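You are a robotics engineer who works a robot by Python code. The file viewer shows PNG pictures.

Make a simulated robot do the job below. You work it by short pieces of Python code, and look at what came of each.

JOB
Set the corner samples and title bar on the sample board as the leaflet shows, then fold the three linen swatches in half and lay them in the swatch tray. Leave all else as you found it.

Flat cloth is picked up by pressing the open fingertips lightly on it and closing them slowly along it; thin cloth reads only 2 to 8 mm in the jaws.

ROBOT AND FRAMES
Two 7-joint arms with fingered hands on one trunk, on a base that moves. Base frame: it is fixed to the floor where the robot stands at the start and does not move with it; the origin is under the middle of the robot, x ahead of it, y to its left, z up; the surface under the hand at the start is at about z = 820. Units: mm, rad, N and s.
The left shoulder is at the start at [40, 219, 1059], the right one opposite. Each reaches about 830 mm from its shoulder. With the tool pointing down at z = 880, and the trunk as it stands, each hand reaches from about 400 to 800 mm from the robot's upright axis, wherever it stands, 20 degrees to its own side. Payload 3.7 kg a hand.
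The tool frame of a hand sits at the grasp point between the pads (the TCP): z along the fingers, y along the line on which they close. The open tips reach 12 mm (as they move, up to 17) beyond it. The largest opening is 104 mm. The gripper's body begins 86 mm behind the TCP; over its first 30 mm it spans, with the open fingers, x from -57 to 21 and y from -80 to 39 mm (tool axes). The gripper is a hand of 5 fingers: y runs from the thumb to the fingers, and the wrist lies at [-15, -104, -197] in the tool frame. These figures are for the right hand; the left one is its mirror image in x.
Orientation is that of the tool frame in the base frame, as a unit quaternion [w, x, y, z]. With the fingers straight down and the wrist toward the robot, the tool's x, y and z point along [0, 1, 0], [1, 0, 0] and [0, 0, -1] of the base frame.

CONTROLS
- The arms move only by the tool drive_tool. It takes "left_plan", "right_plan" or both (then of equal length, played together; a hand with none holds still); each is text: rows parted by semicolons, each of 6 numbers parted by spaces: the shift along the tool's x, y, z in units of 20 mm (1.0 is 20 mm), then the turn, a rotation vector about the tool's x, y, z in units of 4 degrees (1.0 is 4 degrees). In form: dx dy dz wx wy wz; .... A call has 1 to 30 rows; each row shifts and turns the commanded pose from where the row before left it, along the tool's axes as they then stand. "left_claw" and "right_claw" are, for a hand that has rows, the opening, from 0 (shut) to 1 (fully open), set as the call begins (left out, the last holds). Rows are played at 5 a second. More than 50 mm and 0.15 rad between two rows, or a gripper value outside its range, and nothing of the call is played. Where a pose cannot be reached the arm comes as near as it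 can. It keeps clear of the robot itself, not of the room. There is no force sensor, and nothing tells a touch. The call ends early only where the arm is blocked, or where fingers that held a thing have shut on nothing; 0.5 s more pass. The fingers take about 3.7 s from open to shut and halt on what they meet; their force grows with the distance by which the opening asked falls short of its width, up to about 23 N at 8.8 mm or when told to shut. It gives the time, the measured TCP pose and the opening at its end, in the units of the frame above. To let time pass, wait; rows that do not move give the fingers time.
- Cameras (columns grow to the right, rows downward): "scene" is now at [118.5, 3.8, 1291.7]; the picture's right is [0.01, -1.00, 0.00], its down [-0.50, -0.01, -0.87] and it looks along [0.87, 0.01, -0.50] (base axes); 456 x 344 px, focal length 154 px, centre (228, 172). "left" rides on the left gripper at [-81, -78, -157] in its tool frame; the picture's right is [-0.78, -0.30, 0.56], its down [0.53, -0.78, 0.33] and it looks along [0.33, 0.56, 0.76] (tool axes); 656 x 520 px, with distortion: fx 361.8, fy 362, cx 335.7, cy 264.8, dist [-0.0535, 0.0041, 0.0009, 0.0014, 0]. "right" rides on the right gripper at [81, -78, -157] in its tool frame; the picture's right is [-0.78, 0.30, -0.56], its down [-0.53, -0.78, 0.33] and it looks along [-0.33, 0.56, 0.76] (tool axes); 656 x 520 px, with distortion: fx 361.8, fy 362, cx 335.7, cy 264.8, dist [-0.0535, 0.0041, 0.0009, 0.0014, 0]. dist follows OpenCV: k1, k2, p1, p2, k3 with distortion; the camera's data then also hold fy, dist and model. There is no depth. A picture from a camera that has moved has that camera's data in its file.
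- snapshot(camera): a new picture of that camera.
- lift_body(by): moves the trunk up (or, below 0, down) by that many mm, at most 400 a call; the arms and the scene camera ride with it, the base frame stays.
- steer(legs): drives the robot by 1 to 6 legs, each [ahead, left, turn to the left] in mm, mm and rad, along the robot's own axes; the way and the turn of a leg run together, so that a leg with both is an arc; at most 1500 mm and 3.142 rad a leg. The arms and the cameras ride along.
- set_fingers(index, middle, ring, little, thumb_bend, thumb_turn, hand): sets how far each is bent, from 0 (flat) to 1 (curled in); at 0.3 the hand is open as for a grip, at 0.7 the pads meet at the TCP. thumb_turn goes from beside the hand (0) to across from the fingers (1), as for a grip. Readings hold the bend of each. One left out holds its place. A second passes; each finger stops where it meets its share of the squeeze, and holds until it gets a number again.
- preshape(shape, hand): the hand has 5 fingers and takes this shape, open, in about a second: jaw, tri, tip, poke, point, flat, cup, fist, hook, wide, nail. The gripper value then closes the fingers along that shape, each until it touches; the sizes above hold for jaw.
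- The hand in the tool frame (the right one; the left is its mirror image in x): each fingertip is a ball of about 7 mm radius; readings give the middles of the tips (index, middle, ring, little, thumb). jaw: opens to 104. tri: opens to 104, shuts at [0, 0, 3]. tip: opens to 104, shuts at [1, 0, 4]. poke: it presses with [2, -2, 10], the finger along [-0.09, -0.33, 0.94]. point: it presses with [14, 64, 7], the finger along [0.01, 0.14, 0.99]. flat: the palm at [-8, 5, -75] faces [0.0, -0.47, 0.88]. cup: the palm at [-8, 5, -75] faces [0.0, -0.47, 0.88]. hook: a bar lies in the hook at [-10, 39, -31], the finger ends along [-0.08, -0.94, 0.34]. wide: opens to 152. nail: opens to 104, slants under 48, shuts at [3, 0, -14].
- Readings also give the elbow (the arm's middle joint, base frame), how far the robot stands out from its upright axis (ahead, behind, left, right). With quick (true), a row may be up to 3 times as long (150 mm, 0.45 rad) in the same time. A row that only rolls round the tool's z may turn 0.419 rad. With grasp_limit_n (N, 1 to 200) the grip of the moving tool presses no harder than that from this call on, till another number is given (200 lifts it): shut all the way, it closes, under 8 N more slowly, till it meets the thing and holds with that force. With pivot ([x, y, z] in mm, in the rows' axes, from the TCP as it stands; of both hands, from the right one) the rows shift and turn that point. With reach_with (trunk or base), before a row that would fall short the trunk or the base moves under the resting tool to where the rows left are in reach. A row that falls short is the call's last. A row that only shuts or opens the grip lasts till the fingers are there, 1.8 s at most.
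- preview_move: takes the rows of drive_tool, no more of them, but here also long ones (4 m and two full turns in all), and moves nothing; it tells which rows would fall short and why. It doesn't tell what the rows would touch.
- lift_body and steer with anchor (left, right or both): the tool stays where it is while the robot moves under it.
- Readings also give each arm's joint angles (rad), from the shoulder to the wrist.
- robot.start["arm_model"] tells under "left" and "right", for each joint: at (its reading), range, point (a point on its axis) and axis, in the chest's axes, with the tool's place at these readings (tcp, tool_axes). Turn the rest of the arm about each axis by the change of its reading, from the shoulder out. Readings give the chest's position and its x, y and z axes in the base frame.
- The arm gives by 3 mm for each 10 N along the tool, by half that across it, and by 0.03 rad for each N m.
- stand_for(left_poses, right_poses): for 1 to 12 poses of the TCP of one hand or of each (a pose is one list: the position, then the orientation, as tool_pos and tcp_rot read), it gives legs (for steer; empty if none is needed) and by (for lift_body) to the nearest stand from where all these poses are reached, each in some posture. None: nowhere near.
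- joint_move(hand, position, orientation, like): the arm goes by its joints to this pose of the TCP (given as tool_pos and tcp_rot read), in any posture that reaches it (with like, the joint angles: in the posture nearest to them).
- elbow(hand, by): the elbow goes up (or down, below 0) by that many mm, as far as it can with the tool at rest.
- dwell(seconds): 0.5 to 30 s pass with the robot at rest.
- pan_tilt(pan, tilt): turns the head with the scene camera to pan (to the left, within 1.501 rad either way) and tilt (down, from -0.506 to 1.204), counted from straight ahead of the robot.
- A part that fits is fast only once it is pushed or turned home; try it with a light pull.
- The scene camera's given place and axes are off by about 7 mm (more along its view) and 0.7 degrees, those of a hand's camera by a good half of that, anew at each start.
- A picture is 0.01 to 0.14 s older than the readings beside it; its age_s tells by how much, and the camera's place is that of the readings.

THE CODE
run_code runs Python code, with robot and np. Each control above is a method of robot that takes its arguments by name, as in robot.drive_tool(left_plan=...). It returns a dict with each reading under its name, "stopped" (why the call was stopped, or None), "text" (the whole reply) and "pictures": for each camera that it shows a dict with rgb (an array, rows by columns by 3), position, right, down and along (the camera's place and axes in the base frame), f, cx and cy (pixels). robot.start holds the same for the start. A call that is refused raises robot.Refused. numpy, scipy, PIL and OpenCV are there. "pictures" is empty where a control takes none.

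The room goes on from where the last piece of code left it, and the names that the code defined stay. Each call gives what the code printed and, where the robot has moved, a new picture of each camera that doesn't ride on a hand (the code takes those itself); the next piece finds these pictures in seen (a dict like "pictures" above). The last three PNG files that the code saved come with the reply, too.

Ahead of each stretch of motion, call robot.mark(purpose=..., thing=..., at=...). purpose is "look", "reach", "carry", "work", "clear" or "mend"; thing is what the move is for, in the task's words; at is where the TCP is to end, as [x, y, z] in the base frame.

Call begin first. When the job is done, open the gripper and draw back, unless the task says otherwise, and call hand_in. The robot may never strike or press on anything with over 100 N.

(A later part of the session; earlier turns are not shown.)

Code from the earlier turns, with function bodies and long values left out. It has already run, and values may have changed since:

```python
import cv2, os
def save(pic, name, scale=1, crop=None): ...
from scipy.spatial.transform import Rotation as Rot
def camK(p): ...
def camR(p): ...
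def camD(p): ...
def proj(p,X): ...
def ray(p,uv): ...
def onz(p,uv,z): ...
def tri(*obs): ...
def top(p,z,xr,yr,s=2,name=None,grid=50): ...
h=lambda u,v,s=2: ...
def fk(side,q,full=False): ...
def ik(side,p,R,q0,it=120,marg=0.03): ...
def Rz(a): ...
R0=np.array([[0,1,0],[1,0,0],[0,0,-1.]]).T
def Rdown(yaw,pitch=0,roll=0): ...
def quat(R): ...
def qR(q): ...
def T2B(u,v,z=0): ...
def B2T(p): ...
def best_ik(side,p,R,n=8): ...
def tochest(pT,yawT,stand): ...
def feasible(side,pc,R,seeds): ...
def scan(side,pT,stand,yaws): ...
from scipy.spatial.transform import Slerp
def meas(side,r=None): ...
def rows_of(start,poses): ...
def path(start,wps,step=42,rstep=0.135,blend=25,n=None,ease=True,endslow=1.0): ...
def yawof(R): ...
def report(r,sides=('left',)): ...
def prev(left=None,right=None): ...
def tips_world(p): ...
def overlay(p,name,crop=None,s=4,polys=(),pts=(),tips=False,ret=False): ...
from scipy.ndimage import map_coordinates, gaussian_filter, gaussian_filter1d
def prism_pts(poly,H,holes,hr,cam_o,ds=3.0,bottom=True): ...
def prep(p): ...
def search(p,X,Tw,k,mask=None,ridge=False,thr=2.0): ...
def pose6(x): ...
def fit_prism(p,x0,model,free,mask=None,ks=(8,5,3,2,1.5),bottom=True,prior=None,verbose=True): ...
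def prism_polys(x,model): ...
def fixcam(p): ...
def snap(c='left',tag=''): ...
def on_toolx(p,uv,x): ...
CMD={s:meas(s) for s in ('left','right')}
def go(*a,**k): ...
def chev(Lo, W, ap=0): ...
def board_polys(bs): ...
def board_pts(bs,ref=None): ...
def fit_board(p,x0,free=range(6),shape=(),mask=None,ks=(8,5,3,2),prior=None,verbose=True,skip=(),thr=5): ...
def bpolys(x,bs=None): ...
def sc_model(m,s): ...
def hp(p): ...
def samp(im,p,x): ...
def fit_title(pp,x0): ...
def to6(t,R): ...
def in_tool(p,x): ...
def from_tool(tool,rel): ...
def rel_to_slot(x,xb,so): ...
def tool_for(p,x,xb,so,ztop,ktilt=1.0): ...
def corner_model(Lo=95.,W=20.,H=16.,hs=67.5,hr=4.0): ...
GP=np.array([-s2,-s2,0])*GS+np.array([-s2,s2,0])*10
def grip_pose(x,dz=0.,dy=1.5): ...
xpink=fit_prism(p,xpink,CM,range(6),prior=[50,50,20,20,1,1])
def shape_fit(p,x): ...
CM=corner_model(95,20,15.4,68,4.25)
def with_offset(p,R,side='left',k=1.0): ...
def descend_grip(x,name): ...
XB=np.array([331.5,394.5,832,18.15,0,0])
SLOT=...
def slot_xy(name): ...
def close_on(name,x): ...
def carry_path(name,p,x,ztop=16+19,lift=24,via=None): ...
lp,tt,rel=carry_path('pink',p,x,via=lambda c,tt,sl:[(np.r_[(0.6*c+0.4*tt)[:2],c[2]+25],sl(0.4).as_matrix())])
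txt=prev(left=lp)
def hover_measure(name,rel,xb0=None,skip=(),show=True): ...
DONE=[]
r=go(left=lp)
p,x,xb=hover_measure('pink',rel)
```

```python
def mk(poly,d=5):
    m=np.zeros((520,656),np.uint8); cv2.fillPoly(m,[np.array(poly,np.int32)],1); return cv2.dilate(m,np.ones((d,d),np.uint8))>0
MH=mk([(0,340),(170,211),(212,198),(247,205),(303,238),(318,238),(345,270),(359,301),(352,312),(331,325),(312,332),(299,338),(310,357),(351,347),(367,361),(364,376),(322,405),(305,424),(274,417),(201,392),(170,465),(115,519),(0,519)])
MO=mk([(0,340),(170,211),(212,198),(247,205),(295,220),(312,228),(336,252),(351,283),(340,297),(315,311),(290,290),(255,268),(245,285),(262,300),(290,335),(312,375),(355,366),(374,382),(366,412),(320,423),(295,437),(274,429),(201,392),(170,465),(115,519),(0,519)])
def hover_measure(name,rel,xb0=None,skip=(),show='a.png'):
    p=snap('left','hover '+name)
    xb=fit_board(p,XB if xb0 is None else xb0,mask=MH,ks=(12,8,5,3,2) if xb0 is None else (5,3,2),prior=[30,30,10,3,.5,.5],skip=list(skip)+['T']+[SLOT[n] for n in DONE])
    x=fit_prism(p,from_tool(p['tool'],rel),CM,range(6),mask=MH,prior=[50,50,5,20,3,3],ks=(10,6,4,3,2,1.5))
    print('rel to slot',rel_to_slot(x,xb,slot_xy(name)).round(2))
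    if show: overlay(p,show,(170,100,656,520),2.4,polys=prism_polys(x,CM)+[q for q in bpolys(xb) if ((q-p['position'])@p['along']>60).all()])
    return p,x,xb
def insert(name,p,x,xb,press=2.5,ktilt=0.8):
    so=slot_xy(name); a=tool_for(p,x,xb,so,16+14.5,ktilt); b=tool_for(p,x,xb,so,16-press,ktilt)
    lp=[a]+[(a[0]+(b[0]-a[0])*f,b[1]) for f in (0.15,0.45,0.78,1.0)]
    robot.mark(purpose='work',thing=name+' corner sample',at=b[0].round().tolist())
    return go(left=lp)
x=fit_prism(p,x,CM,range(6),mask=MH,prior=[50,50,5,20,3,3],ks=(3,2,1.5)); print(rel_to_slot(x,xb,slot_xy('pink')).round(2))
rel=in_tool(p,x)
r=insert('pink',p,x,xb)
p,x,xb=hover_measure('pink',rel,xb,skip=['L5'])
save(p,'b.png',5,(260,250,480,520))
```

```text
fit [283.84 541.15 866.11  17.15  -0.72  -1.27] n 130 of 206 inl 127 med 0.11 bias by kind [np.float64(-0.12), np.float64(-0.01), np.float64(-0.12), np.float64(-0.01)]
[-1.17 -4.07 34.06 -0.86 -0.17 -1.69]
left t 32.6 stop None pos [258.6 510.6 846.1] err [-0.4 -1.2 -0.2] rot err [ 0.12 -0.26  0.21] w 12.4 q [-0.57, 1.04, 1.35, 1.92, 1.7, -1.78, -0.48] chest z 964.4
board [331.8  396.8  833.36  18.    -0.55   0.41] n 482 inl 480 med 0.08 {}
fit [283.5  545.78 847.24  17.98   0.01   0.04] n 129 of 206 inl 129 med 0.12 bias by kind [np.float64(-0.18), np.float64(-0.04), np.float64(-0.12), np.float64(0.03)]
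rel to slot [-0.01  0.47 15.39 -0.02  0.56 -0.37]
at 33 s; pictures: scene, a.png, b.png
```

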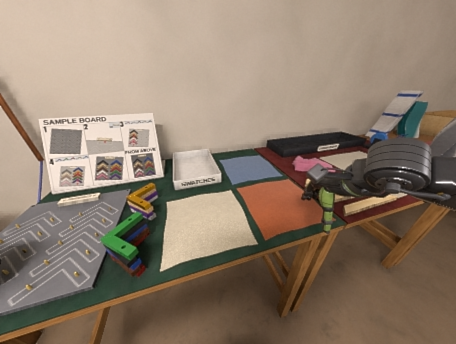

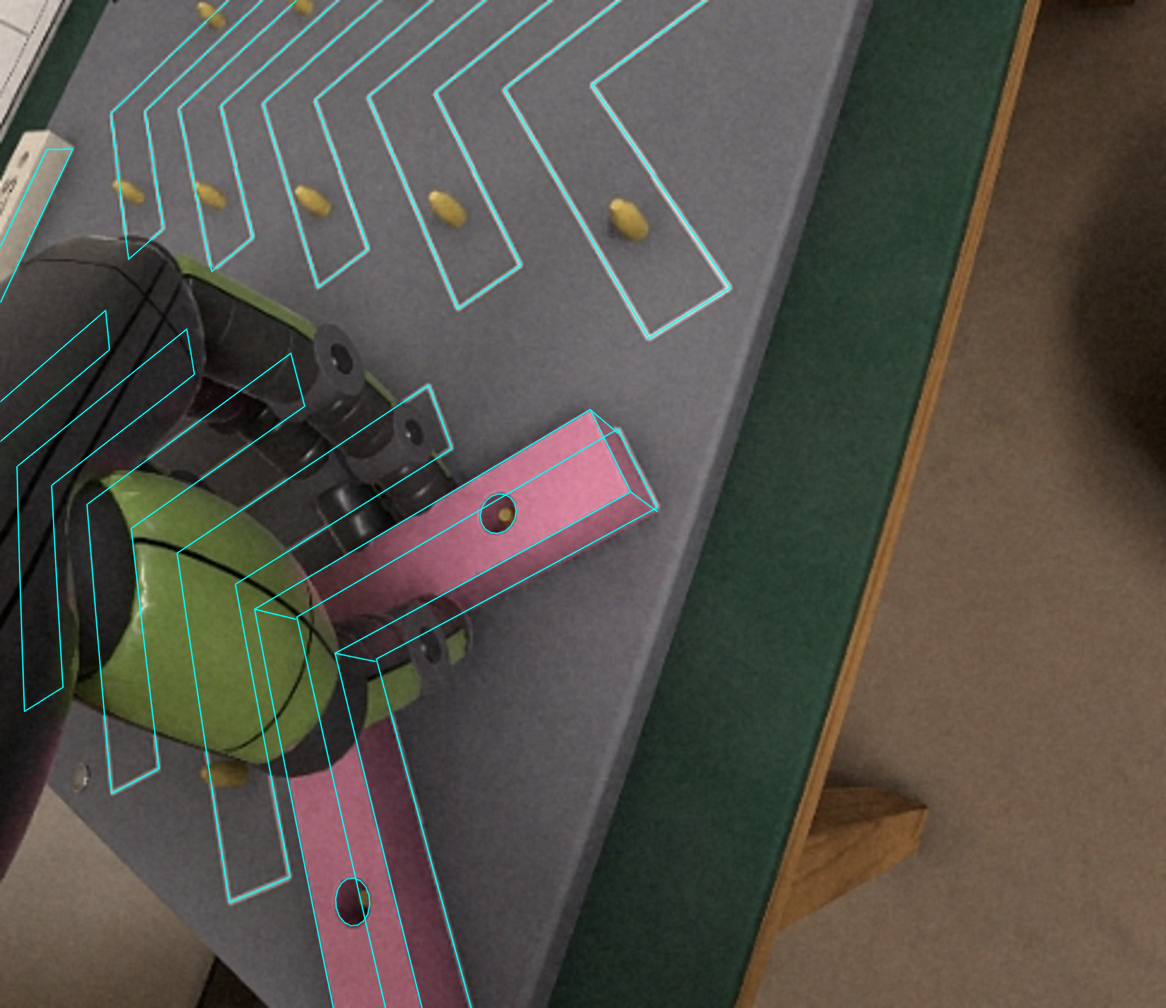

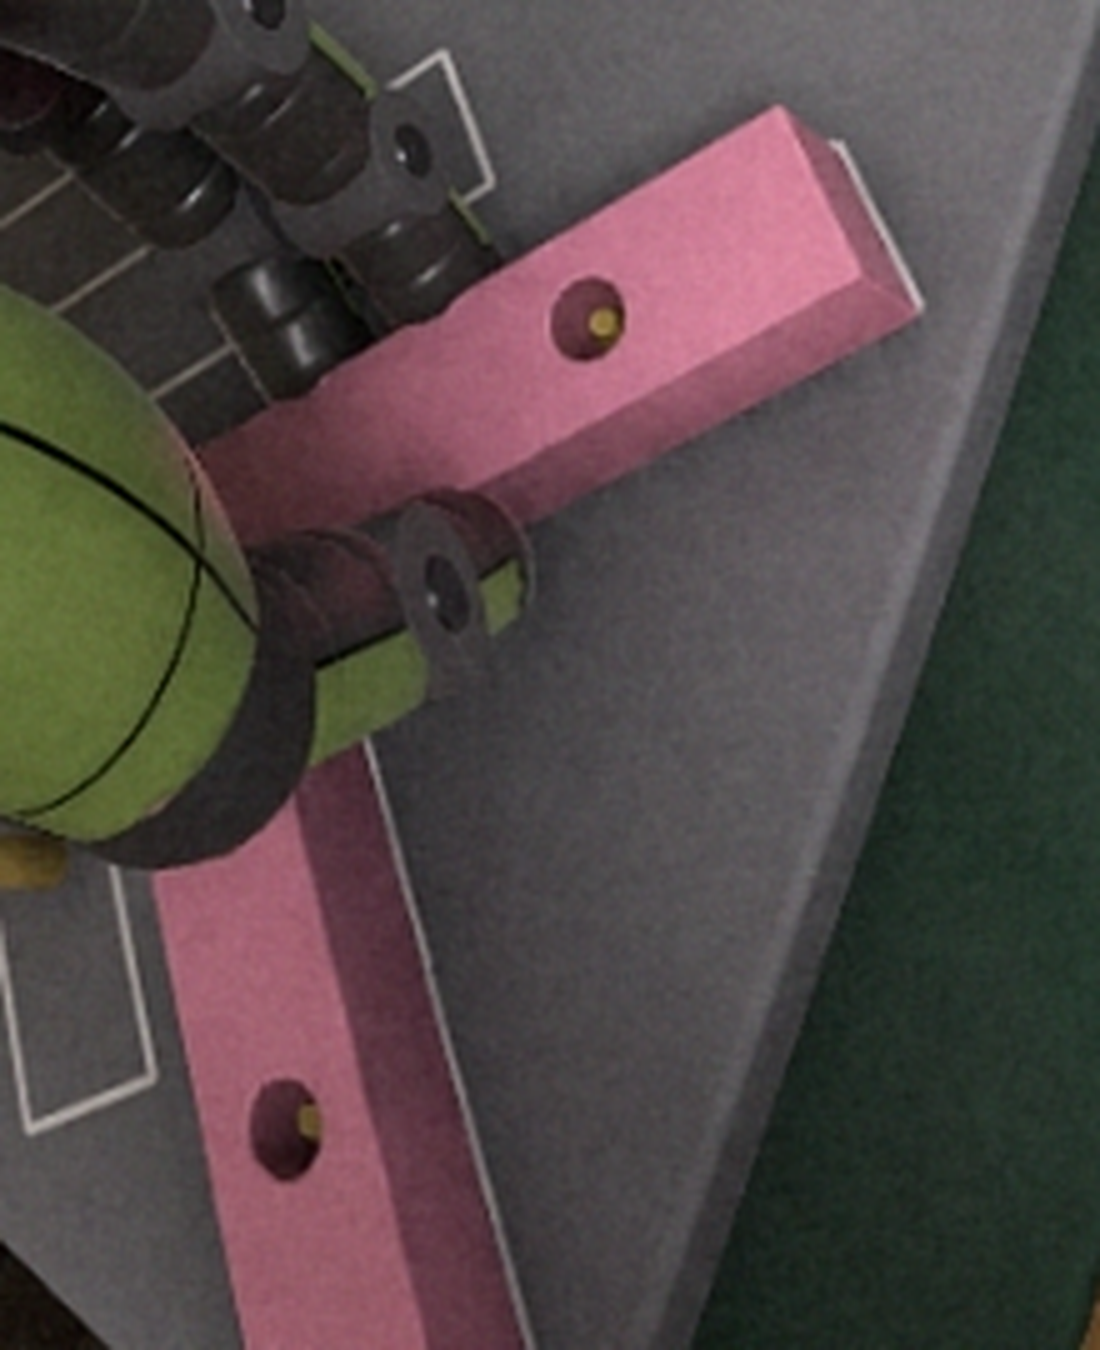

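```python
c,Rc=CMD['left']
r=go(left=[(c+[0,0,-4],Rc),(c+[0,0,-8],Rc)])
p,x,xb=hover_measure('pink',rel,xb,skip=['L5'],show=None)
r=go(left=[(c+[0,0,-1],Rc),(c+[0,0,4.5],Rc)])
p,x,xb=hover_measure('pink',rel,xb,skip=['L5'],show=None)
save(p,'b.png',4,(260,250,480,520))
```

```text
left t 33.5 stop None pos [259.  510.3 845.2] err [-0.  -1.5  6.9] rot err [ 0.36 -0.65  0.37] w 12.6 q [-0.57, 1.03, 1.34, 1.93, 1.7, -1.78, -0.48] chest z 964.7
board [331.52 396.69 833.58  17.97  -0.57   0.43] n 482 inl 480 med 0.07 {}
fit [283.35 545.68 847.35  17.99   0.08   0.1 ] n 127 of 206 inl 126 med 0.11 bias by kind [np.float64(-0.22), np.float64(-0.05), np.float64(-0.09), np.float64(0.02)]
rel to slot [ 0.05  0.43 15.33  0.01  0.65 -0.33]
left t 34.3 stop None pos [258.2 510.1 849. ] err [-0.8 -1.7 -1.8] rot err [ 0.15 -0.11  0.21] w 12.4 q [-0.56, 1.04, 1.35, 1.92, 1.7, -1.79, -0.47] chest z 964.3
board [331.82 396.78 833.56  18.01  -0.56   0.42] n 479 inl 477 med 0.07 {}
fit [282.65 545.09 849.17  17.86  -0.91   0.81] n 130 of 206 inl 109 med 0.13 bias by kind [np.float64(-0.03), np.float64(-0.07), np.float64(0.87), np.float64(0.11)]
rel to slot [-1.03  0.09 17.13 -0.15 -0.35  0.39]
at 34 s; pictures: scene, b.png
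```

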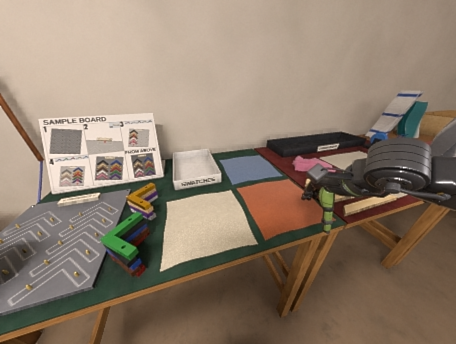

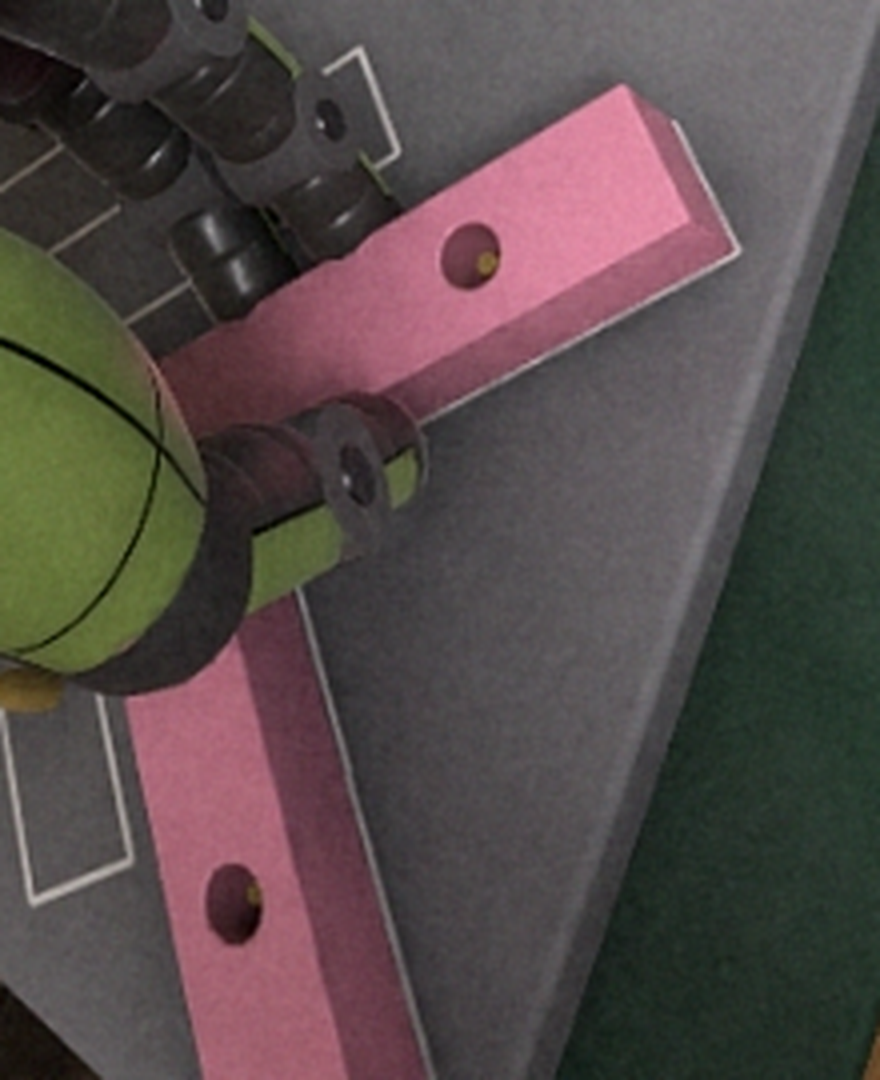

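```python
def coarse(p,x0,mask=MO,rad=12,yr=14):
    t,R=pose6(x0); Pn,Tn,K=prism_pts(*CM,R.T@(p['position']-t),ds=4)
    sm=[gaussian_filter(np.sqrt(p['rgb'][...,c].astype(float)),1.2) for c in range(3)]
    gx=np.stack([np.gradient(c,axis=1) for c in sm],-1); gy=np.stack([np.gradient(c,axis=0) for c in sm],-1)
    w=np.where(K==3,3.,1.); best=[]
    for dy in np.arange(-yr,yr+.1,1.0):
        A=Rz(x0[3]+dy); cen=np.array([-44,0,0]); X=(Pn-cen)@A.T+t+Rz(x0[3])@cen
        uv=proj(p,X); tt=proj(p,X+Tn@A.T)-uv; tt/=np.linalg.norm(tt,axis=1,keepdims=True)
        Jx=proj(p,X+[1,0,0])-uv; Jy=proj(p,X+[0,1,0])-uv
        d=np.arange(-rad,rad+.1,1.0); DX,DY=np.meshgrid(d,d); DX=DX.ravel();DY=DY.ravel()
        U=np.round(uv[None]+DX[:,None,None]*Jx[None]+DY[:,None,None]*Jy[None]).astype(int)
        ins=(U[...,0]>=0)&(U[...,0]<656)&(U[...,1]>=0)&(U[...,1]<520); u=np.clip(U[...,0],0,655); v=np.clip(U[...,1],0,519)
        g=np.linalg.norm(gx[v,u]*tt[None,:,1,None]-gy[v,u]*tt[None,:,0,None],axis=-1)
        sc=(np.sqrt(np.minimum(g,0.6))*w*(ins&~mask[v,u])).sum(1); j=sc.argmax()
        ap=t+Rz(x0[3])@cen-A@cen
        best.append((sc[j],ap[0]+DX[j],ap[1]+DY[j],x0[3]+dy))
    b=max(best); return np.array([b[1],b[2],x0[2],b[3],0,0])
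def release(name,claw=0.24):
    c,Rc=CMD['left']; robot.mark(purpose='clear',thing=name+' corner sample',at=(c+[0,0,30]).round().tolist())
    r=go(left=[(c,Rc)],lc=claw); DONE.append(name); return r
def approach(name,xg,claw=0.37,zclear=0):
    c,Rc=CMD['left']; ph,Rh=grip_pose(xg,32); sl=Slerp([0,1],Rot.from_matrix([Rc,Rh]))
    mid=0.35*c+0.65*ph; mid[2]=max(ph[2]+8,c[2]+45,zclear)
    lp=path(CMD['left'],[(c+[0,0,45],Rc),(mid,sl(0.68).as_matrix()),(ph,Rh)],blend=24)
    txt=prev(left=lp)
    if 'every row' not in txt: print(txt); return None
    robot.mark(purpose='reach',thing=name+' corner sample',at=grip_pose(xg)[0].round().tolist())
    r=go(left=lp,lc=claw); return look_piece(name,xg)
def look_piece(name,xg):
    p=snap('left','pre '+name); x=coarse(p,xg); print('coarse',x.round(1))
    x=fit_prism(p,x,CM,range(6),mask=MO,prior=[50,50,2,20,.7,.7],ks=(4,3,2,1.5))
    overlay(p,'b.png',(150,100,600,520),2.4,polys=prism_polys(x,CM)); return p,x
r=go(left=[(c+[0,0,0.5],Rc)])
r=release('pink',0.3)
XA=np.array([502.3,340.8,898.6,111.2,0,0])
p,x=approach('gold',XA-[0,0,16,0,0,0])
```

```text
left t 35.0 stop None pos [258.7 510.7 846.2] err [-0.3 -1.1 -0.6] rot err [ 0.21 -0.2   0.21] w 12.4 q [-0.56, 1.04, 1.35, 1.92, 1.7, -1.79, -0.48] chest z 964.4
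left t 36.3 stop None pos [258.9 510.6 845.7] err [-0.1 -1.2 -1.1] rot err [ 0.21 -0.2   0.21] w 32.3 q [-0.56, 1.04, 1.34, 1.92, 1.7, -1.78, -0.48] chest z 964.4
left t 40.4 stop None pos [539.1 314.7 913.8] err [ 0.9 -1.  -0.8] rot err [ 0.11 -0.02  0.03] w 38.2 q [-0.92, 2.46, 1.06, 1.54, 1.44, -1.72, 1.84] chest z 964.8
coarse [503.7 341.2 882.6 105.2   0.    0. ]
fit [502.44 340.89 882.81 106.13  -0.35   0.63] n 158 of 206 inl 146 med 0.23 bias by kind [np.float64(-0.16), np.float64(-0.03), np.float64(-0.21), np.float64(0.08)]
at 40 s; pictures: scene, b.png
```

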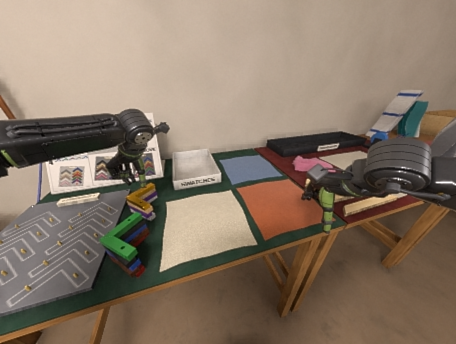

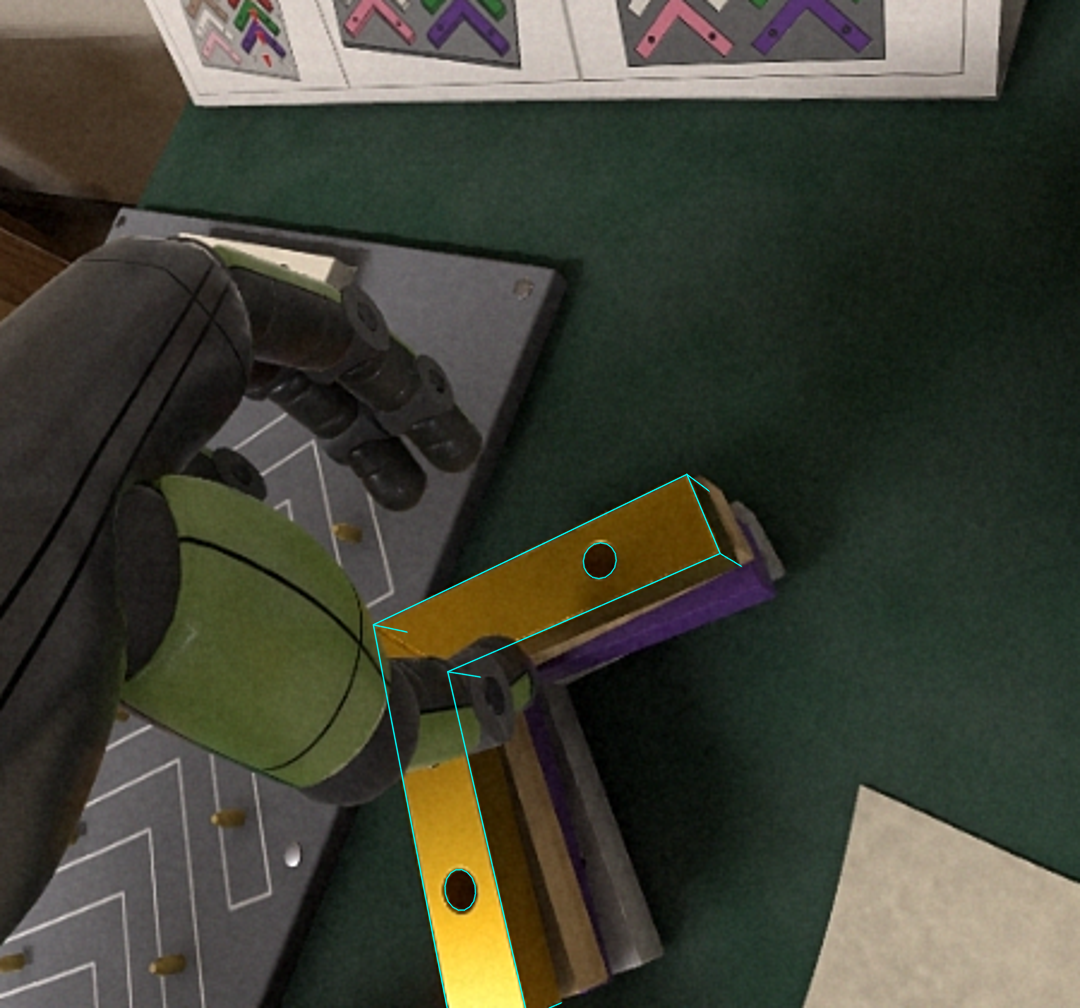

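```python
def grip_pose(x,dz=0.,dy=3.2):
    t,R=pose6([*x[:4],0,0]); Rg=Rdown(x[3]-45); return t+R@GP+[0,0,dz]+Rg[:,1]*dy,Rg
def descend_grip(x,name):
    pg,Rg=grip_pose(x,0.3); tgt=with_offset(pg,Rg,k=0.8)
    robot.mark(purpose='reach',thing=name+' corner sample',at=pg.round().tolist())
    r=go(left=path(CMD['left'],[(tgt[0]+[0,0,14],Rg),tgt],step=14,blend=8,n=4))
    p=snap('left','at '+name); xc=coarse(p,x,yr=6)
    x=fit_prism(p,xc,CM,range(6),mask=MO,prior=[50,50,2,20,.7,.7],ks=(4,3,2,1.5))
    t,R=p['tool']; a,A=pose6(x); g=R.T@(a+A@GP-t); dyaw=x[3]-45-yawof(R); print('grip point in tool',g.round(1),'yaw diff',round(dyaw,1))
    ok=abs(g[0])<4 and abs(g[1]+3)<3 and abs(g[2]+0.5)<2.2 and abs(dyaw)<3 and not r['bad']
    return p,x,ok
def close_on(name,x):
    r=go(left=[CMD['left']],lc=0)
    p=snap('left','held '+name); x=fit_prism(p,x,CM,range(6),mask=MH,prior=[50,50,3,20,2,2],ks=(8,5,3,2,1.5))
    t,R=p['tool']; a,A=pose6(x); print('grip point in tool',(R.T@(a+A@GP-t)).round(1),'yaw diff',round(x[3]-45-yawof(R),1))
    return p,x,9<r['left_gripper_width']<19
def carry_path(name,p,x,ztop=16+19,lift=32):
    rel=in_tool(p,x); tb,Rb=pose6(XB); so=slot_xy(name)
    Rt=Rb@rel[1].T; tt=tb+Rb@[*so,ztop]-Rt@rel[0]+[0,1.5,1.5]
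    c,Rc=CMD['left']; sl=Slerp([0,1],Rot.from_matrix([Rc,Rt]))
    z1=max(c[2]+lift,tt[2]+18); mid=np.r_[(0.6*c+0.4*tt)[:2],max(z1-4,tt[2]+20)]
    w=[(np.r_[c[:2],z1],Rc),(mid,sl(0.4).as_matrix()),(tt+[0,0,16],Rt),(tt,Rt)]
    return path(CMD['left'],w,blend=22),tt,rel
def pick_carry(name,x):
    global rel
    p,x,ok=descend_grip(x,name)
    if not ok: overlay(p,'a.png',(150,100,600,520),2.4,polys=prism_polys(x,CM)); print('CHECK before closing'); return p,x,None
    p,x,ok=close_on(name,x)
    if not ok: overlay(p,'a.png',(150,100,600,520),2.4,polys=prism_polys(x,CM)); print('CHECK grip'); return p,x,None
    lp,tt,rel=carry_path(name,p,x); txt=prev(left=lp)
    if 'every row' not in txt: print(txt); return p,x,None
    robot.mark(purpose='carry',thing=name+' corner sample',at=(tt-[0,0,20]).round().tolist())
    r=go(left=lp)
    p,x,xb=hover_measure(name,rel); rel=in_tool(p,x); return p,x,xb
p,x,xb=pick_carry('gold',x)
```

```text
left t 41.4 stop None pos [536.3 314.3 882.2] err [ 0.2 -0.7 -1.6] rot err [0.14 0.08 0.15] w 38.2 q [-0.94, 2.42, 1.03, 1.63, 1.4, -1.64, 1.84] chest z 964.8
fit [502.04 340.92 882.82 106.22  -0.21   0.44] n 150 of 206 inl 130 med 0.2 bias by kind [np.float64(-0.1), np.float64(0.07), np.float64(-0.18), np.float64(0.08)]
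grip point in tool [-0.1 -3.2 -1. ] yaw diff -0.1
left t 43.3 stop None pos [536.3 314.3 882.5] err [ 0.2 -0.7 -1.3] rot err [0.14 0.08 0.26] w 12.2 q [-0.94, 2.42, 1.03, 1.63, 1.4, -1.64, 1.84] chest z 964.8
fit [499.14 337.69 882.94 110.43  -0.73   0.82] n 126 of 206 inl 111 med 0.2 bias by kind [np.float64(-0.12), np.float64(-0.13), np.float64(-0.07), np.float64(0.15)]
grip point in tool [ 0.2 -4.2 -1.3] yaw diff 4.0
left t 47.5 stop None pos [460.7 409.6 865.6] err [ 0.1 -0.7 -1.6] rot err [-0.17 -0.13  0.21] w 11.0 q [-0.85, 1.72, 1.08, 1.71, 1.85, -1.14, -0.28] chest z 964.8
board [330.19 396.88 833.09  18.21  -0.48   0.53] n 174 inl 171 med 0.08 {}
fit [485.37 449.47 869.42  20.46   3.67  -6.93] n 90 of 194 inl 53 med 0.46 bias by kind [np.float64(0.01), np.float64(-0.17), np.float64(0.22), np.float64(-0.09)]
rel to slot [ 1.51  1.15 37.84  2.19  4.13 -7.47]
at 48 s; pictures: scene, a.png
```

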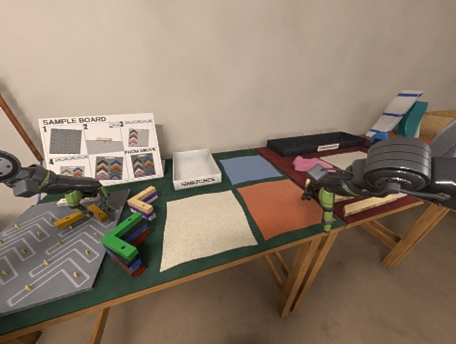

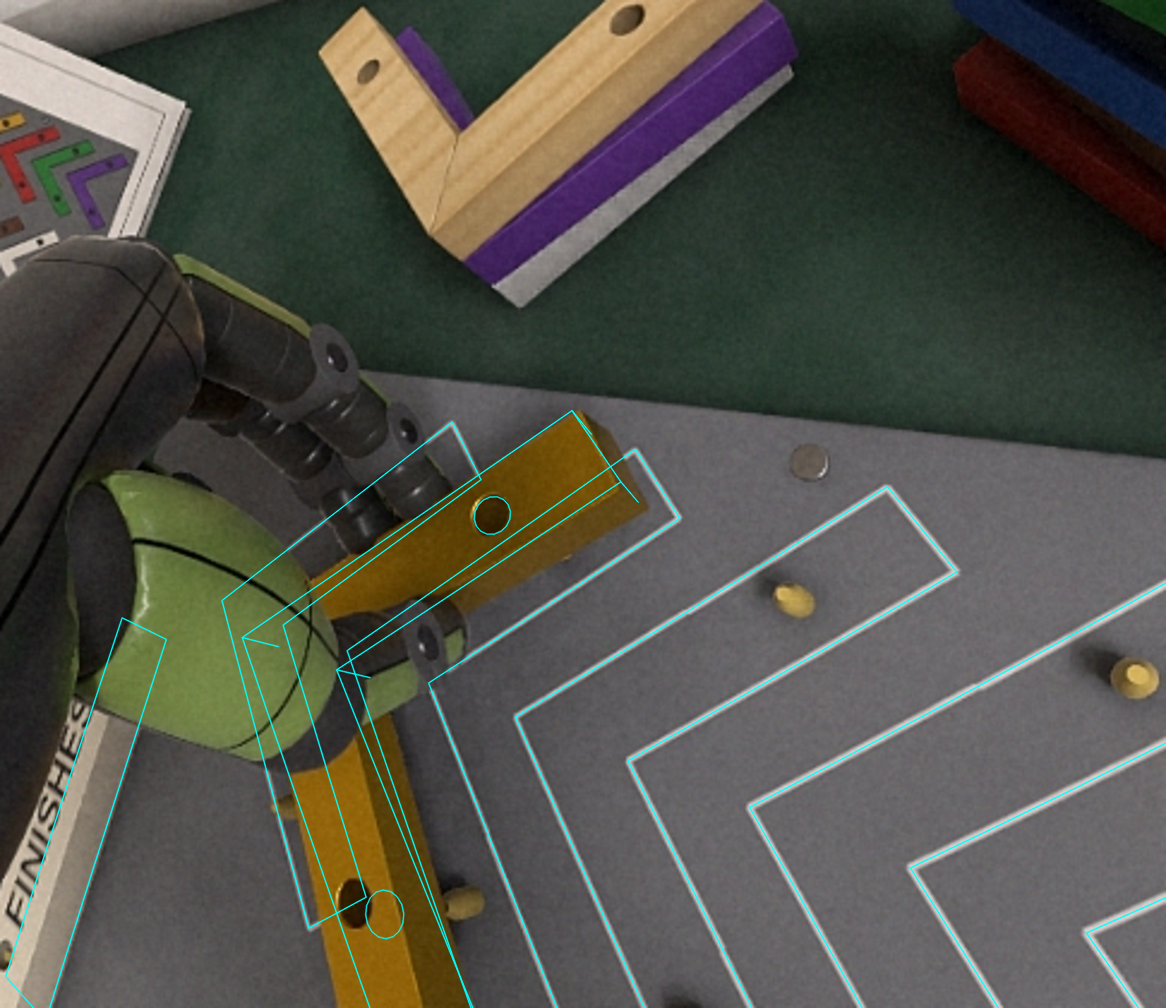

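```python
def nominal_rel(g=(-0.3,-4,-0.8),dyaw=0):
    A=R0.T@Rz(45+dyaw); return np.array(g)-A@GP,A
def score_prism(p,x,mask):
    t,R=pose6(x); Pn,Tn,K=prism_pts(*CM,R.T@(p['position']-t)); X=Pn@R.T+t
    ok,q,nr,g=search(p,X,Tn@R.T,1.5,mask); rr=((proj(p,X)-q)*nr).sum(1)
    return float((ok*np.exp(-0.5*(rr/0.4)**2)*np.where(K==3,2,1)).sum())
def fit_held(p,rels):
    out=[]
    for rl in rels:
        x0=from_tool(p['tool'],rl)
        for xs,ks in ((x0,(8,5,3,2,1.5)),(x0,(4,3,2,1.5))):
            x=fit_prism(p,xs,CM,range(6),mask=MH,prior=[50,50,4,20,2,2],ks=ks,verbose=False); out.append((score_prism(p,x,MH),x))
    x0=coarse(p,from_tool(p['tool'],nominal_rel()),mask=MH,rad=6,yr=7)
    x=fit_prism(p,x0,CM,range(6),mask=MH,prior=[50,50,4,20,2,2],ks=(4,3,2,1.5),verbose=False); out.append((score_prism(p,x,MH),x))
    out.sort(key=lambda a:-a[0]); print('scores',[round(a[0]) for a in out])
    x=fit_prism(p,out[0][1],CM,range(6),mask=MH,prior=[50,50,4,20,3,3],ks=(1.5,1.5))
    t,R=p['tool']; a,A=pose6(x); print('grip point in tool',(R.T@(a+A@GP-t)).round(1),'yaw diff',round(x[3]-45-yawof(R),1))
    return x
def hover_measure(name,rel,xb0=None,skip=(),show='a.png'):
    p=snap('left','hover '+name)
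    xb=fit_board(p,XB if xb0 is None else xb0,mask=MH,ks=(12,8,5,3,2) if xb0 is None else (5,3,2),prior=[30,30,10,3,.5,.5],skip=list(skip)+['T']+[SLOT[n] for n in DONE])
    x=fit_held(p,[rel,nominal_rel()])
    print('rel to slot',rel_to_slot(x,xb,slot_xy(name)).round(2))
    if show: overlay(p,show,(170,100,656,520),2.4,polys=prism_polys(x,CM)+[q for q in bpolys(xb) if ((q-p['position'])@p['along']>60).all()])
    return p,x,xb
p,x,xb=hover_measure('gold',rel); rel=in_tool(p,x)
```

```text
board [330.19 396.88 833.11  18.21  -0.48   0.52] n 173 inl 173 med 0.09 {}
scores [136, 136, 136, 61, 59]
fit [488.79 444.46 865.38  13.73   0.1    1.22] n 129 of 206 inl 125 med 0.13 bias by kind [np.float64(-0.09), np.float64(-0.01), np.float64(-0.12), np.float64(0.05)]
grip point in tool [ 1.4 -4.1 -0.5] yaw diff -0.6
rel to slot [ 3.23 -4.64 33.74 -4.48  0.63  0.73]
at 48 s; pictures: a.png
```

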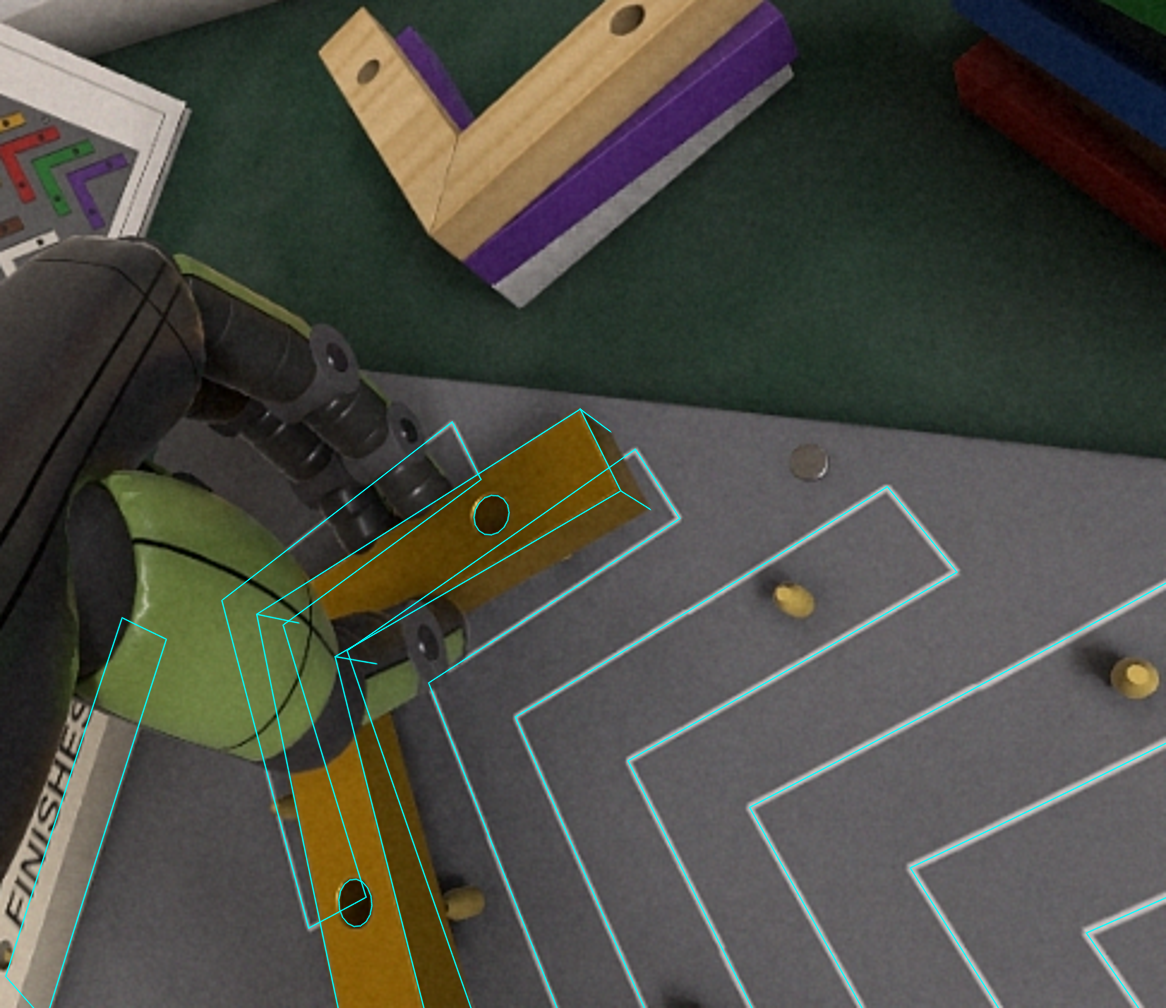

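```python
def insert(name,p,x,xb,press=2.2,ktilt=0.8):
    so=slot_xy(name); a=tool_for(p,x,xb,so,16+15,ktilt); b=tool_for(p,x,xb,so,16-press,ktilt)
    lp=[a]+[(a[0]+(b[0]-a[0])*f,b[1]) for f in (0.12,0.42,0.76,1.0)]
    robot.mark(purpose='work',thing=name+' corner sample',at=b[0].round().tolist())
    return go(left=lp)
def seat(name,p,x,xb):
    rel=in_tool(p,x); r=insert(name,p,x,xb)
    p,x,xb=hover_measure(name,rel,xb,skip=[SLOT[name]]); e=rel_to_slot(x,xb,slot_xy(name))
    ok=abs(e[0])<1.6 and abs(e[1])<1.6 and e[2]<17 and abs(e[3])<1.5 and max(abs(e[4]),abs(e[5]))<1.8
    print('SEATED' if ok else 'NOT SEATED'); return ok,p,x,xb
def next_in(p,x0,mask=MH):
    xc=coarse(p,x0,mask=mask); return fit_prism(p,xc,CM,range(4),mask=mask,prior=[50,50,1.5,20,1,1],ks=(3,2,1.5))
xn=next_in(p,XA-[0,0,32,0,0,0])
ok,p,x,xb=seat('gold',p,x,xb)
if ok:
    release('gold',0.28); p,x=approach('tan',xn)
```

```text
fit [501.84 341.54 867.58 109.45   0.     0.  ] n 200 of 201 inl 191 med 0.19 bias by kind [np.float64(0.14), np.float64(0.13), np.float64(0.03), np.float64(-0.01)]
left t 48.8 stop None pos [459.3 410.8 846.7] err [ 0.5 -0.6 -0.4] rot err [ 0.03 -0.09 -0.12] w 11.2 q [-0.85, 1.68, 1.04, 1.77, 1.77, -1.09, -0.19] chest z 964.9
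board [330.32 396.88 832.82  18.21  -0.53   0.47] n 134 inl 128 med 0.1 {}
scores [131, 131, 131, 131, 131]
fit [484.23 447.63 846.93  18.83  -0.34   0.05] n 130 of 206 inl 125 med 0.15 bias by kind [np.float64(-0.11), np.float64(-0.06), np.float64(-0.11), np.float64(0.03)]
grip point in tool [ 1.  -3.9 -0.4] yaw diff 0.3
rel to slot [-0.07 -0.04 15.45  0.61  0.18 -0.43]
SEATED
left t 50.1 stop None pos [459.  410.7 845.7] err [ 0.2 -0.7 -1.4] rot err [-0.03  0.01  0.14] w 30.2 q [-0.85, 1.68, 1.04, 1.77, 1.77, -1.08, -0.18] chest z 964.8
left t 54.3 stop None pos [538.2 316.7 898.6] err [ 0.5 -0.2 -1. ] rot err [ 0.2  -0.16  0.26] w 37.8 q [-0.9, 2.45, 1.0, 1.58, 1.45, -1.66, 1.85] chest z 963.8
coarse [503.6 340.8 867.6 108.4   0.    0. ]
fit [502.1  340.81 866.68 109.08  -0.72   0.61] n 161 of 206 inl 153 med 0.14 bias by kind [np.float64(-0.09), np.float64(-0.21), np.float64(-0.06), np.float64(0.07)]
at 54 s; pictures: scene, a.png, b.png
```

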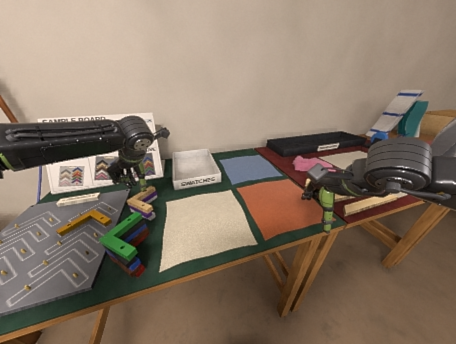

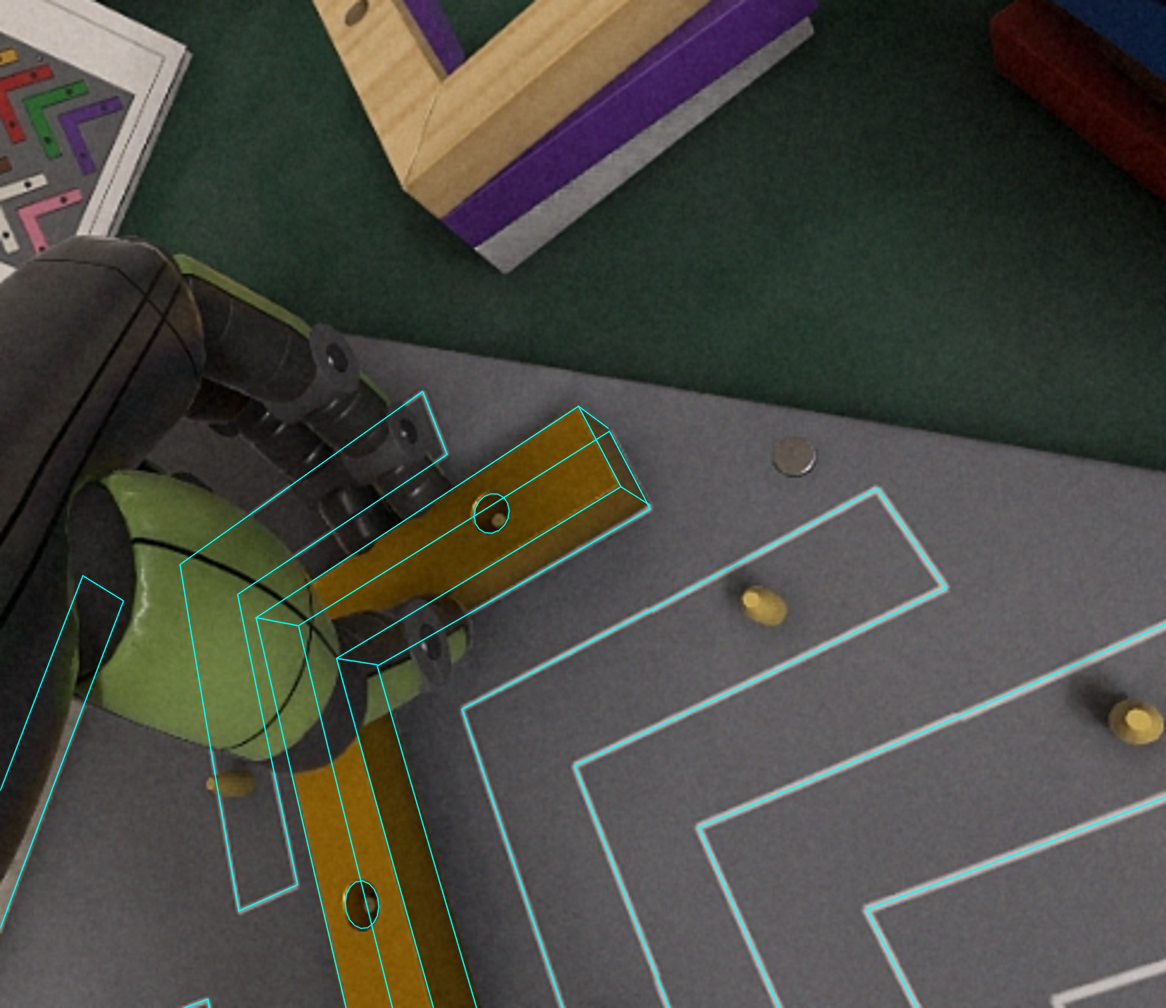

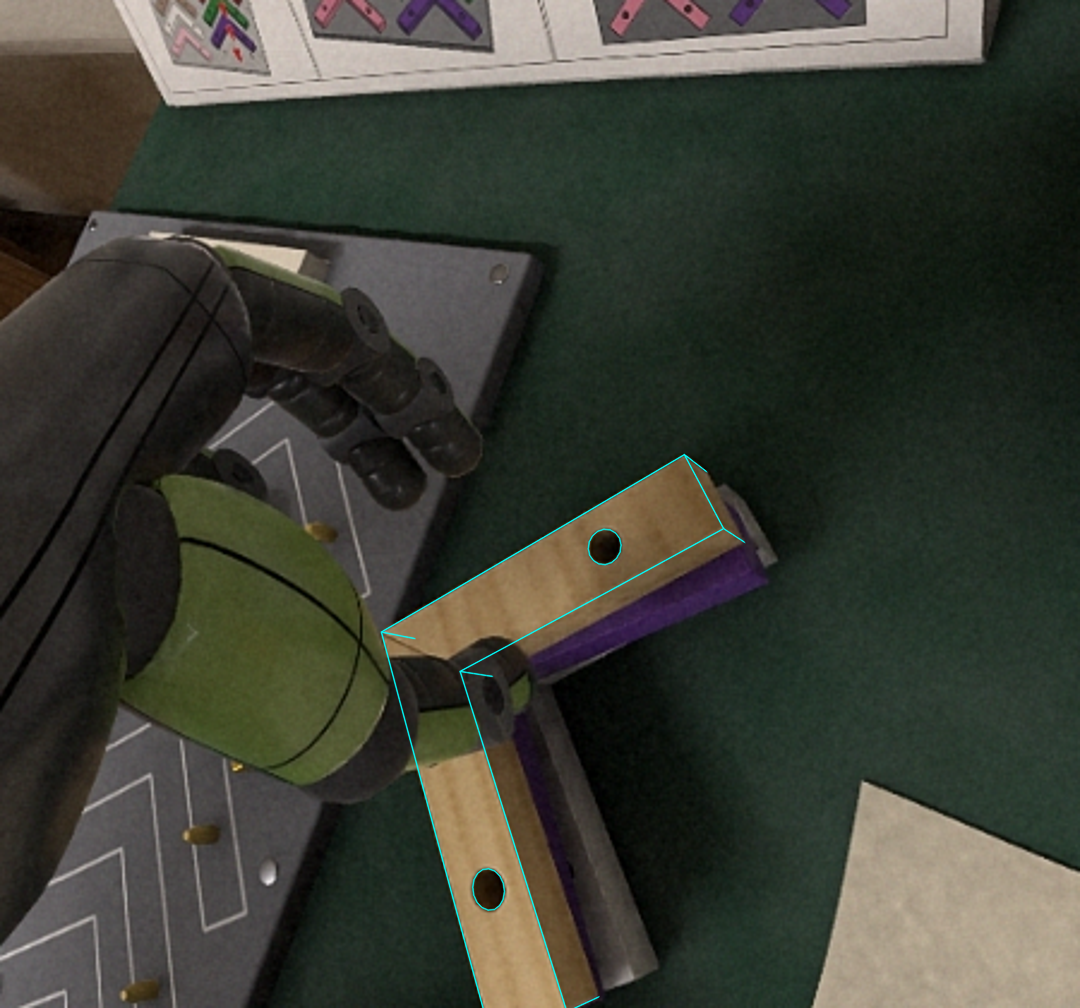

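```python
XB=np.array([330.7,396.8,833.1,18.15,-0.5,0.45])
def carry_path(name,p,x,ztop=16+19,lift=32):
    rel=in_tool(p,x); t,R=p['tool']; a,A=pose6(x); g=R.T@(a+A@GP-t)
    rn=nominal_rel((g[0],-4,g[2])); tb,Rb=pose6(XB); so=slot_xy(name)
    Rt=Rb@rn[1].T; tt=tb+Rb@[*so,ztop]-Rt@rn[0]+[-0.2,0.8,1.5]
    c,Rc=CMD['left']; sl=Slerp([0,1],Rot.from_matrix([Rc,Rt]))
    z1=max(c[2]+lift,tt[2]+18); mid=np.r_[(0.6*c+0.4*tt)[:2],max(z1-4,tt[2]+20)]
    w=[(np.r_[c[:2],z1],Rc),(mid,sl(0.4).as_matrix()),(tt+[0,0,16],Rt),(tt,Rt)]
    return path(CMD['left'],w,blend=22),tt,rel
p,x,xb=pick_carry('tan',x)
```

```text
left t 55.3 stop None pos [538.1 316.  866.4] err [ 0.7 -0.  -1.4] rot err [ 0.22 -0.05  0.15] w 37.8 q [-0.94, 2.44, 0.97, 1.62, 1.42, -1.61, 1.9] chest z 963.8
fit [502.   341.04 866.75 109.14  -0.45   0.53] n 148 of 206 inl 145 med 0.16 bias by kind [np.float64(-0.13), np.float64(-0.22), np.float64(-0.05), np.float64(0.11)]
grip point in tool [ 0.4 -3.2 -0.9] yaw diff -0.1
left t 57.0 stop None pos [538.1 316.  866.7] err [ 0.7 -0.  -1.1] rot err [ 0.22 -0.05  0.15] w 12.2 q [-0.94, 2.44, 0.97, 1.62, 1.42, -1.61, 1.9] chest z 963.8
fit [501.92 341.62 866.32 109.55   0.97   1.9 ] n 128 of 206 inl 123 med 0.17 bias by kind [np.float64(-0.23), np.float64(-0.29), np.float64(0.0), np.float64(0.14)]
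grip point in tool [ 0.7 -2.4 -0.5] yaw diff 0.3
left t 61.2 stop None pos [411.1 559.2 865.9] err [ 0.2 -1.2 -1.1] rot err [0.02 0.04 0.19] w 12.1 q [-0.6, 1.57, 0.93, 1.35, 1.91, -1.39, -0.66] chest z 965.1
board [331.74 396.45 834.54  18.19  -0.56   0.44] n 394 inl 386 med 0.06 {}
scores [145, 145, 145, 145, 85]
fit [437.79 595.83 866.11  18.17   0.81   0.8 ] n 128 of 206 inl 127 med 0.11 bias by kind [np.float64(-0.1), np.float64(0.01), np.float64(-0.11), np.float64(-0.01)]
grip point in tool [ 1.7 -2.7 -0.4] yaw diff -0.2
rel to slot [ 0.73 -0.   34.36 -0.01  1.37  0.36]
at 61 s; pictures: scene, a.png
```

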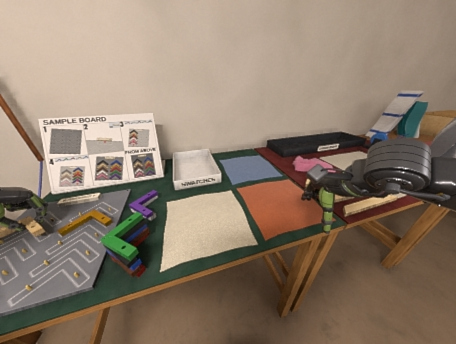

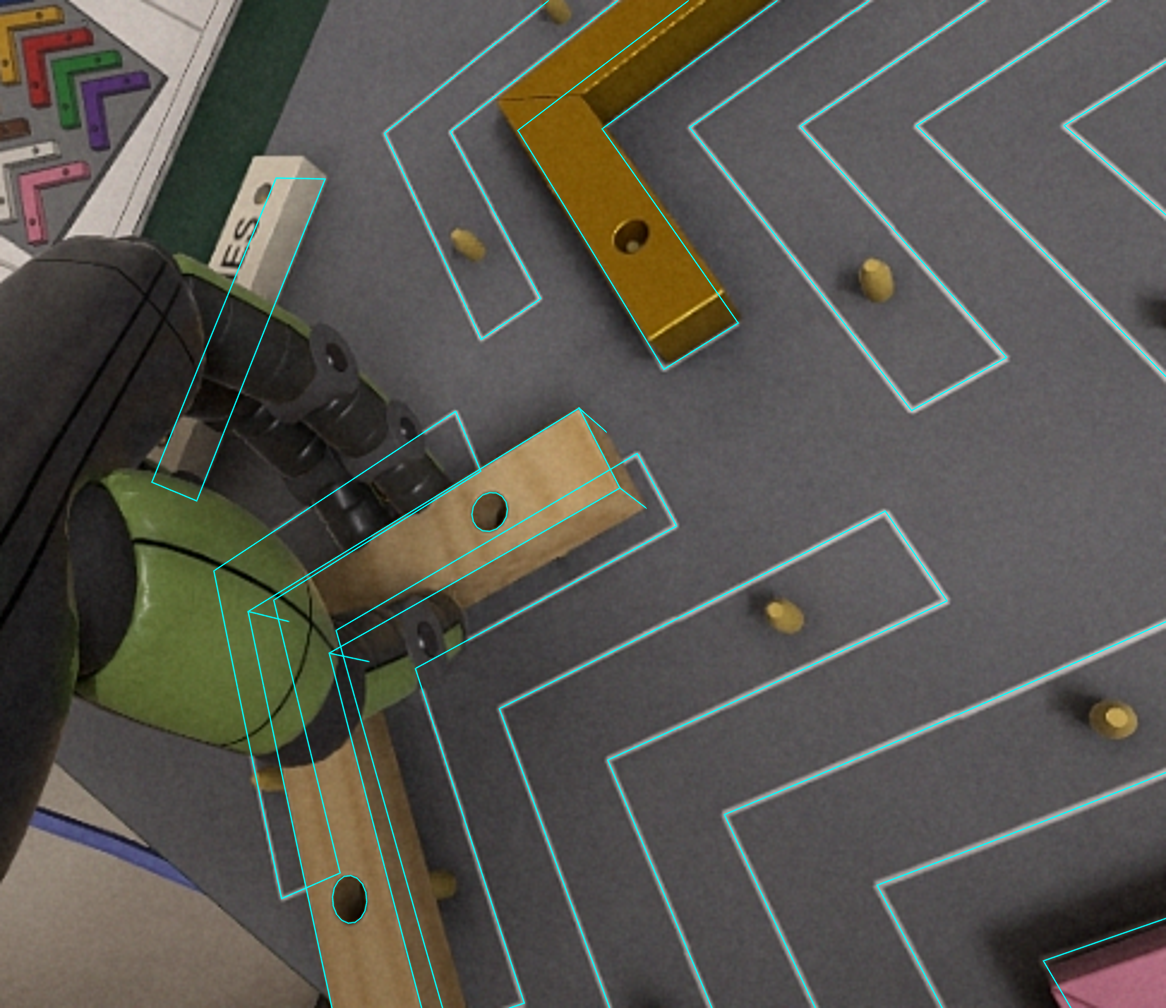

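```python
ok,p,x,xb=seat('tan',p,x,xb)
if ok:
    release('tan',0.28); p,x=approach('purple',XA-[0,0,48,8,0,0])
```

```text
left t 62.3 stop None pos [410.9 559.  846.6] err [ 0.8 -0.9 -0.2] rot err [-0.11 -0.42  0.18] w 12.1 q [-0.61, 1.54, 0.91, 1.36, 1.92, -1.34, -0.69] chest z 965.1
board [332.   396.66 834.23  18.18  -0.61   0.4 ] n 339 inl 329 med 0.07 {}
scores [127, 127, 108, 107, 80]
fit [437.72 595.95 846.83  18.23  -0.3    0.1 ] n 128 of 206 inl 116 med 0.18 bias by kind [np.float64(-0.2), np.float64(-0.08), np.float64(-0.36), np.float64(0.09)]
grip point in tool [ 2.1 -2.7 -0.5] yaw diff -0.1
rel to slot [ 0.52  0.2  15.38  0.05  0.3  -0.3 ]
SEATED
left t 63.6 stop None pos [410.  559.  845.1] err [-0.1 -0.9 -1.7] rot err [-0.08 -0.26  0.18] w 27.8 q [-0.61, 1.53, 0.91, 1.37, 1.92, -1.34, -0.69] chest z 965.1
left t 67.6 stop None pos [536.  312.6 881.2] err [ 0.7  0.2 -1.4] rot err [ 0.05 -0.25  0.22] w 35.6 q [-0.91, 2.41, 0.98, 1.66, 1.41, -1.58, 1.82] chest z 964.3
coarse [503.6 341.6 850.6 104.2   0.    0. ]
fit [501.85 341.04 850.35 104.97  -0.8    0.89] n 162 of 206 inl 147 med 0.18 bias by kind [np.float64(-0.09), np.float64(-0.16), np.float64(-0.07), np.float64(0.16)]
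at 68 s; pictures: scene, a.png, b.png
```

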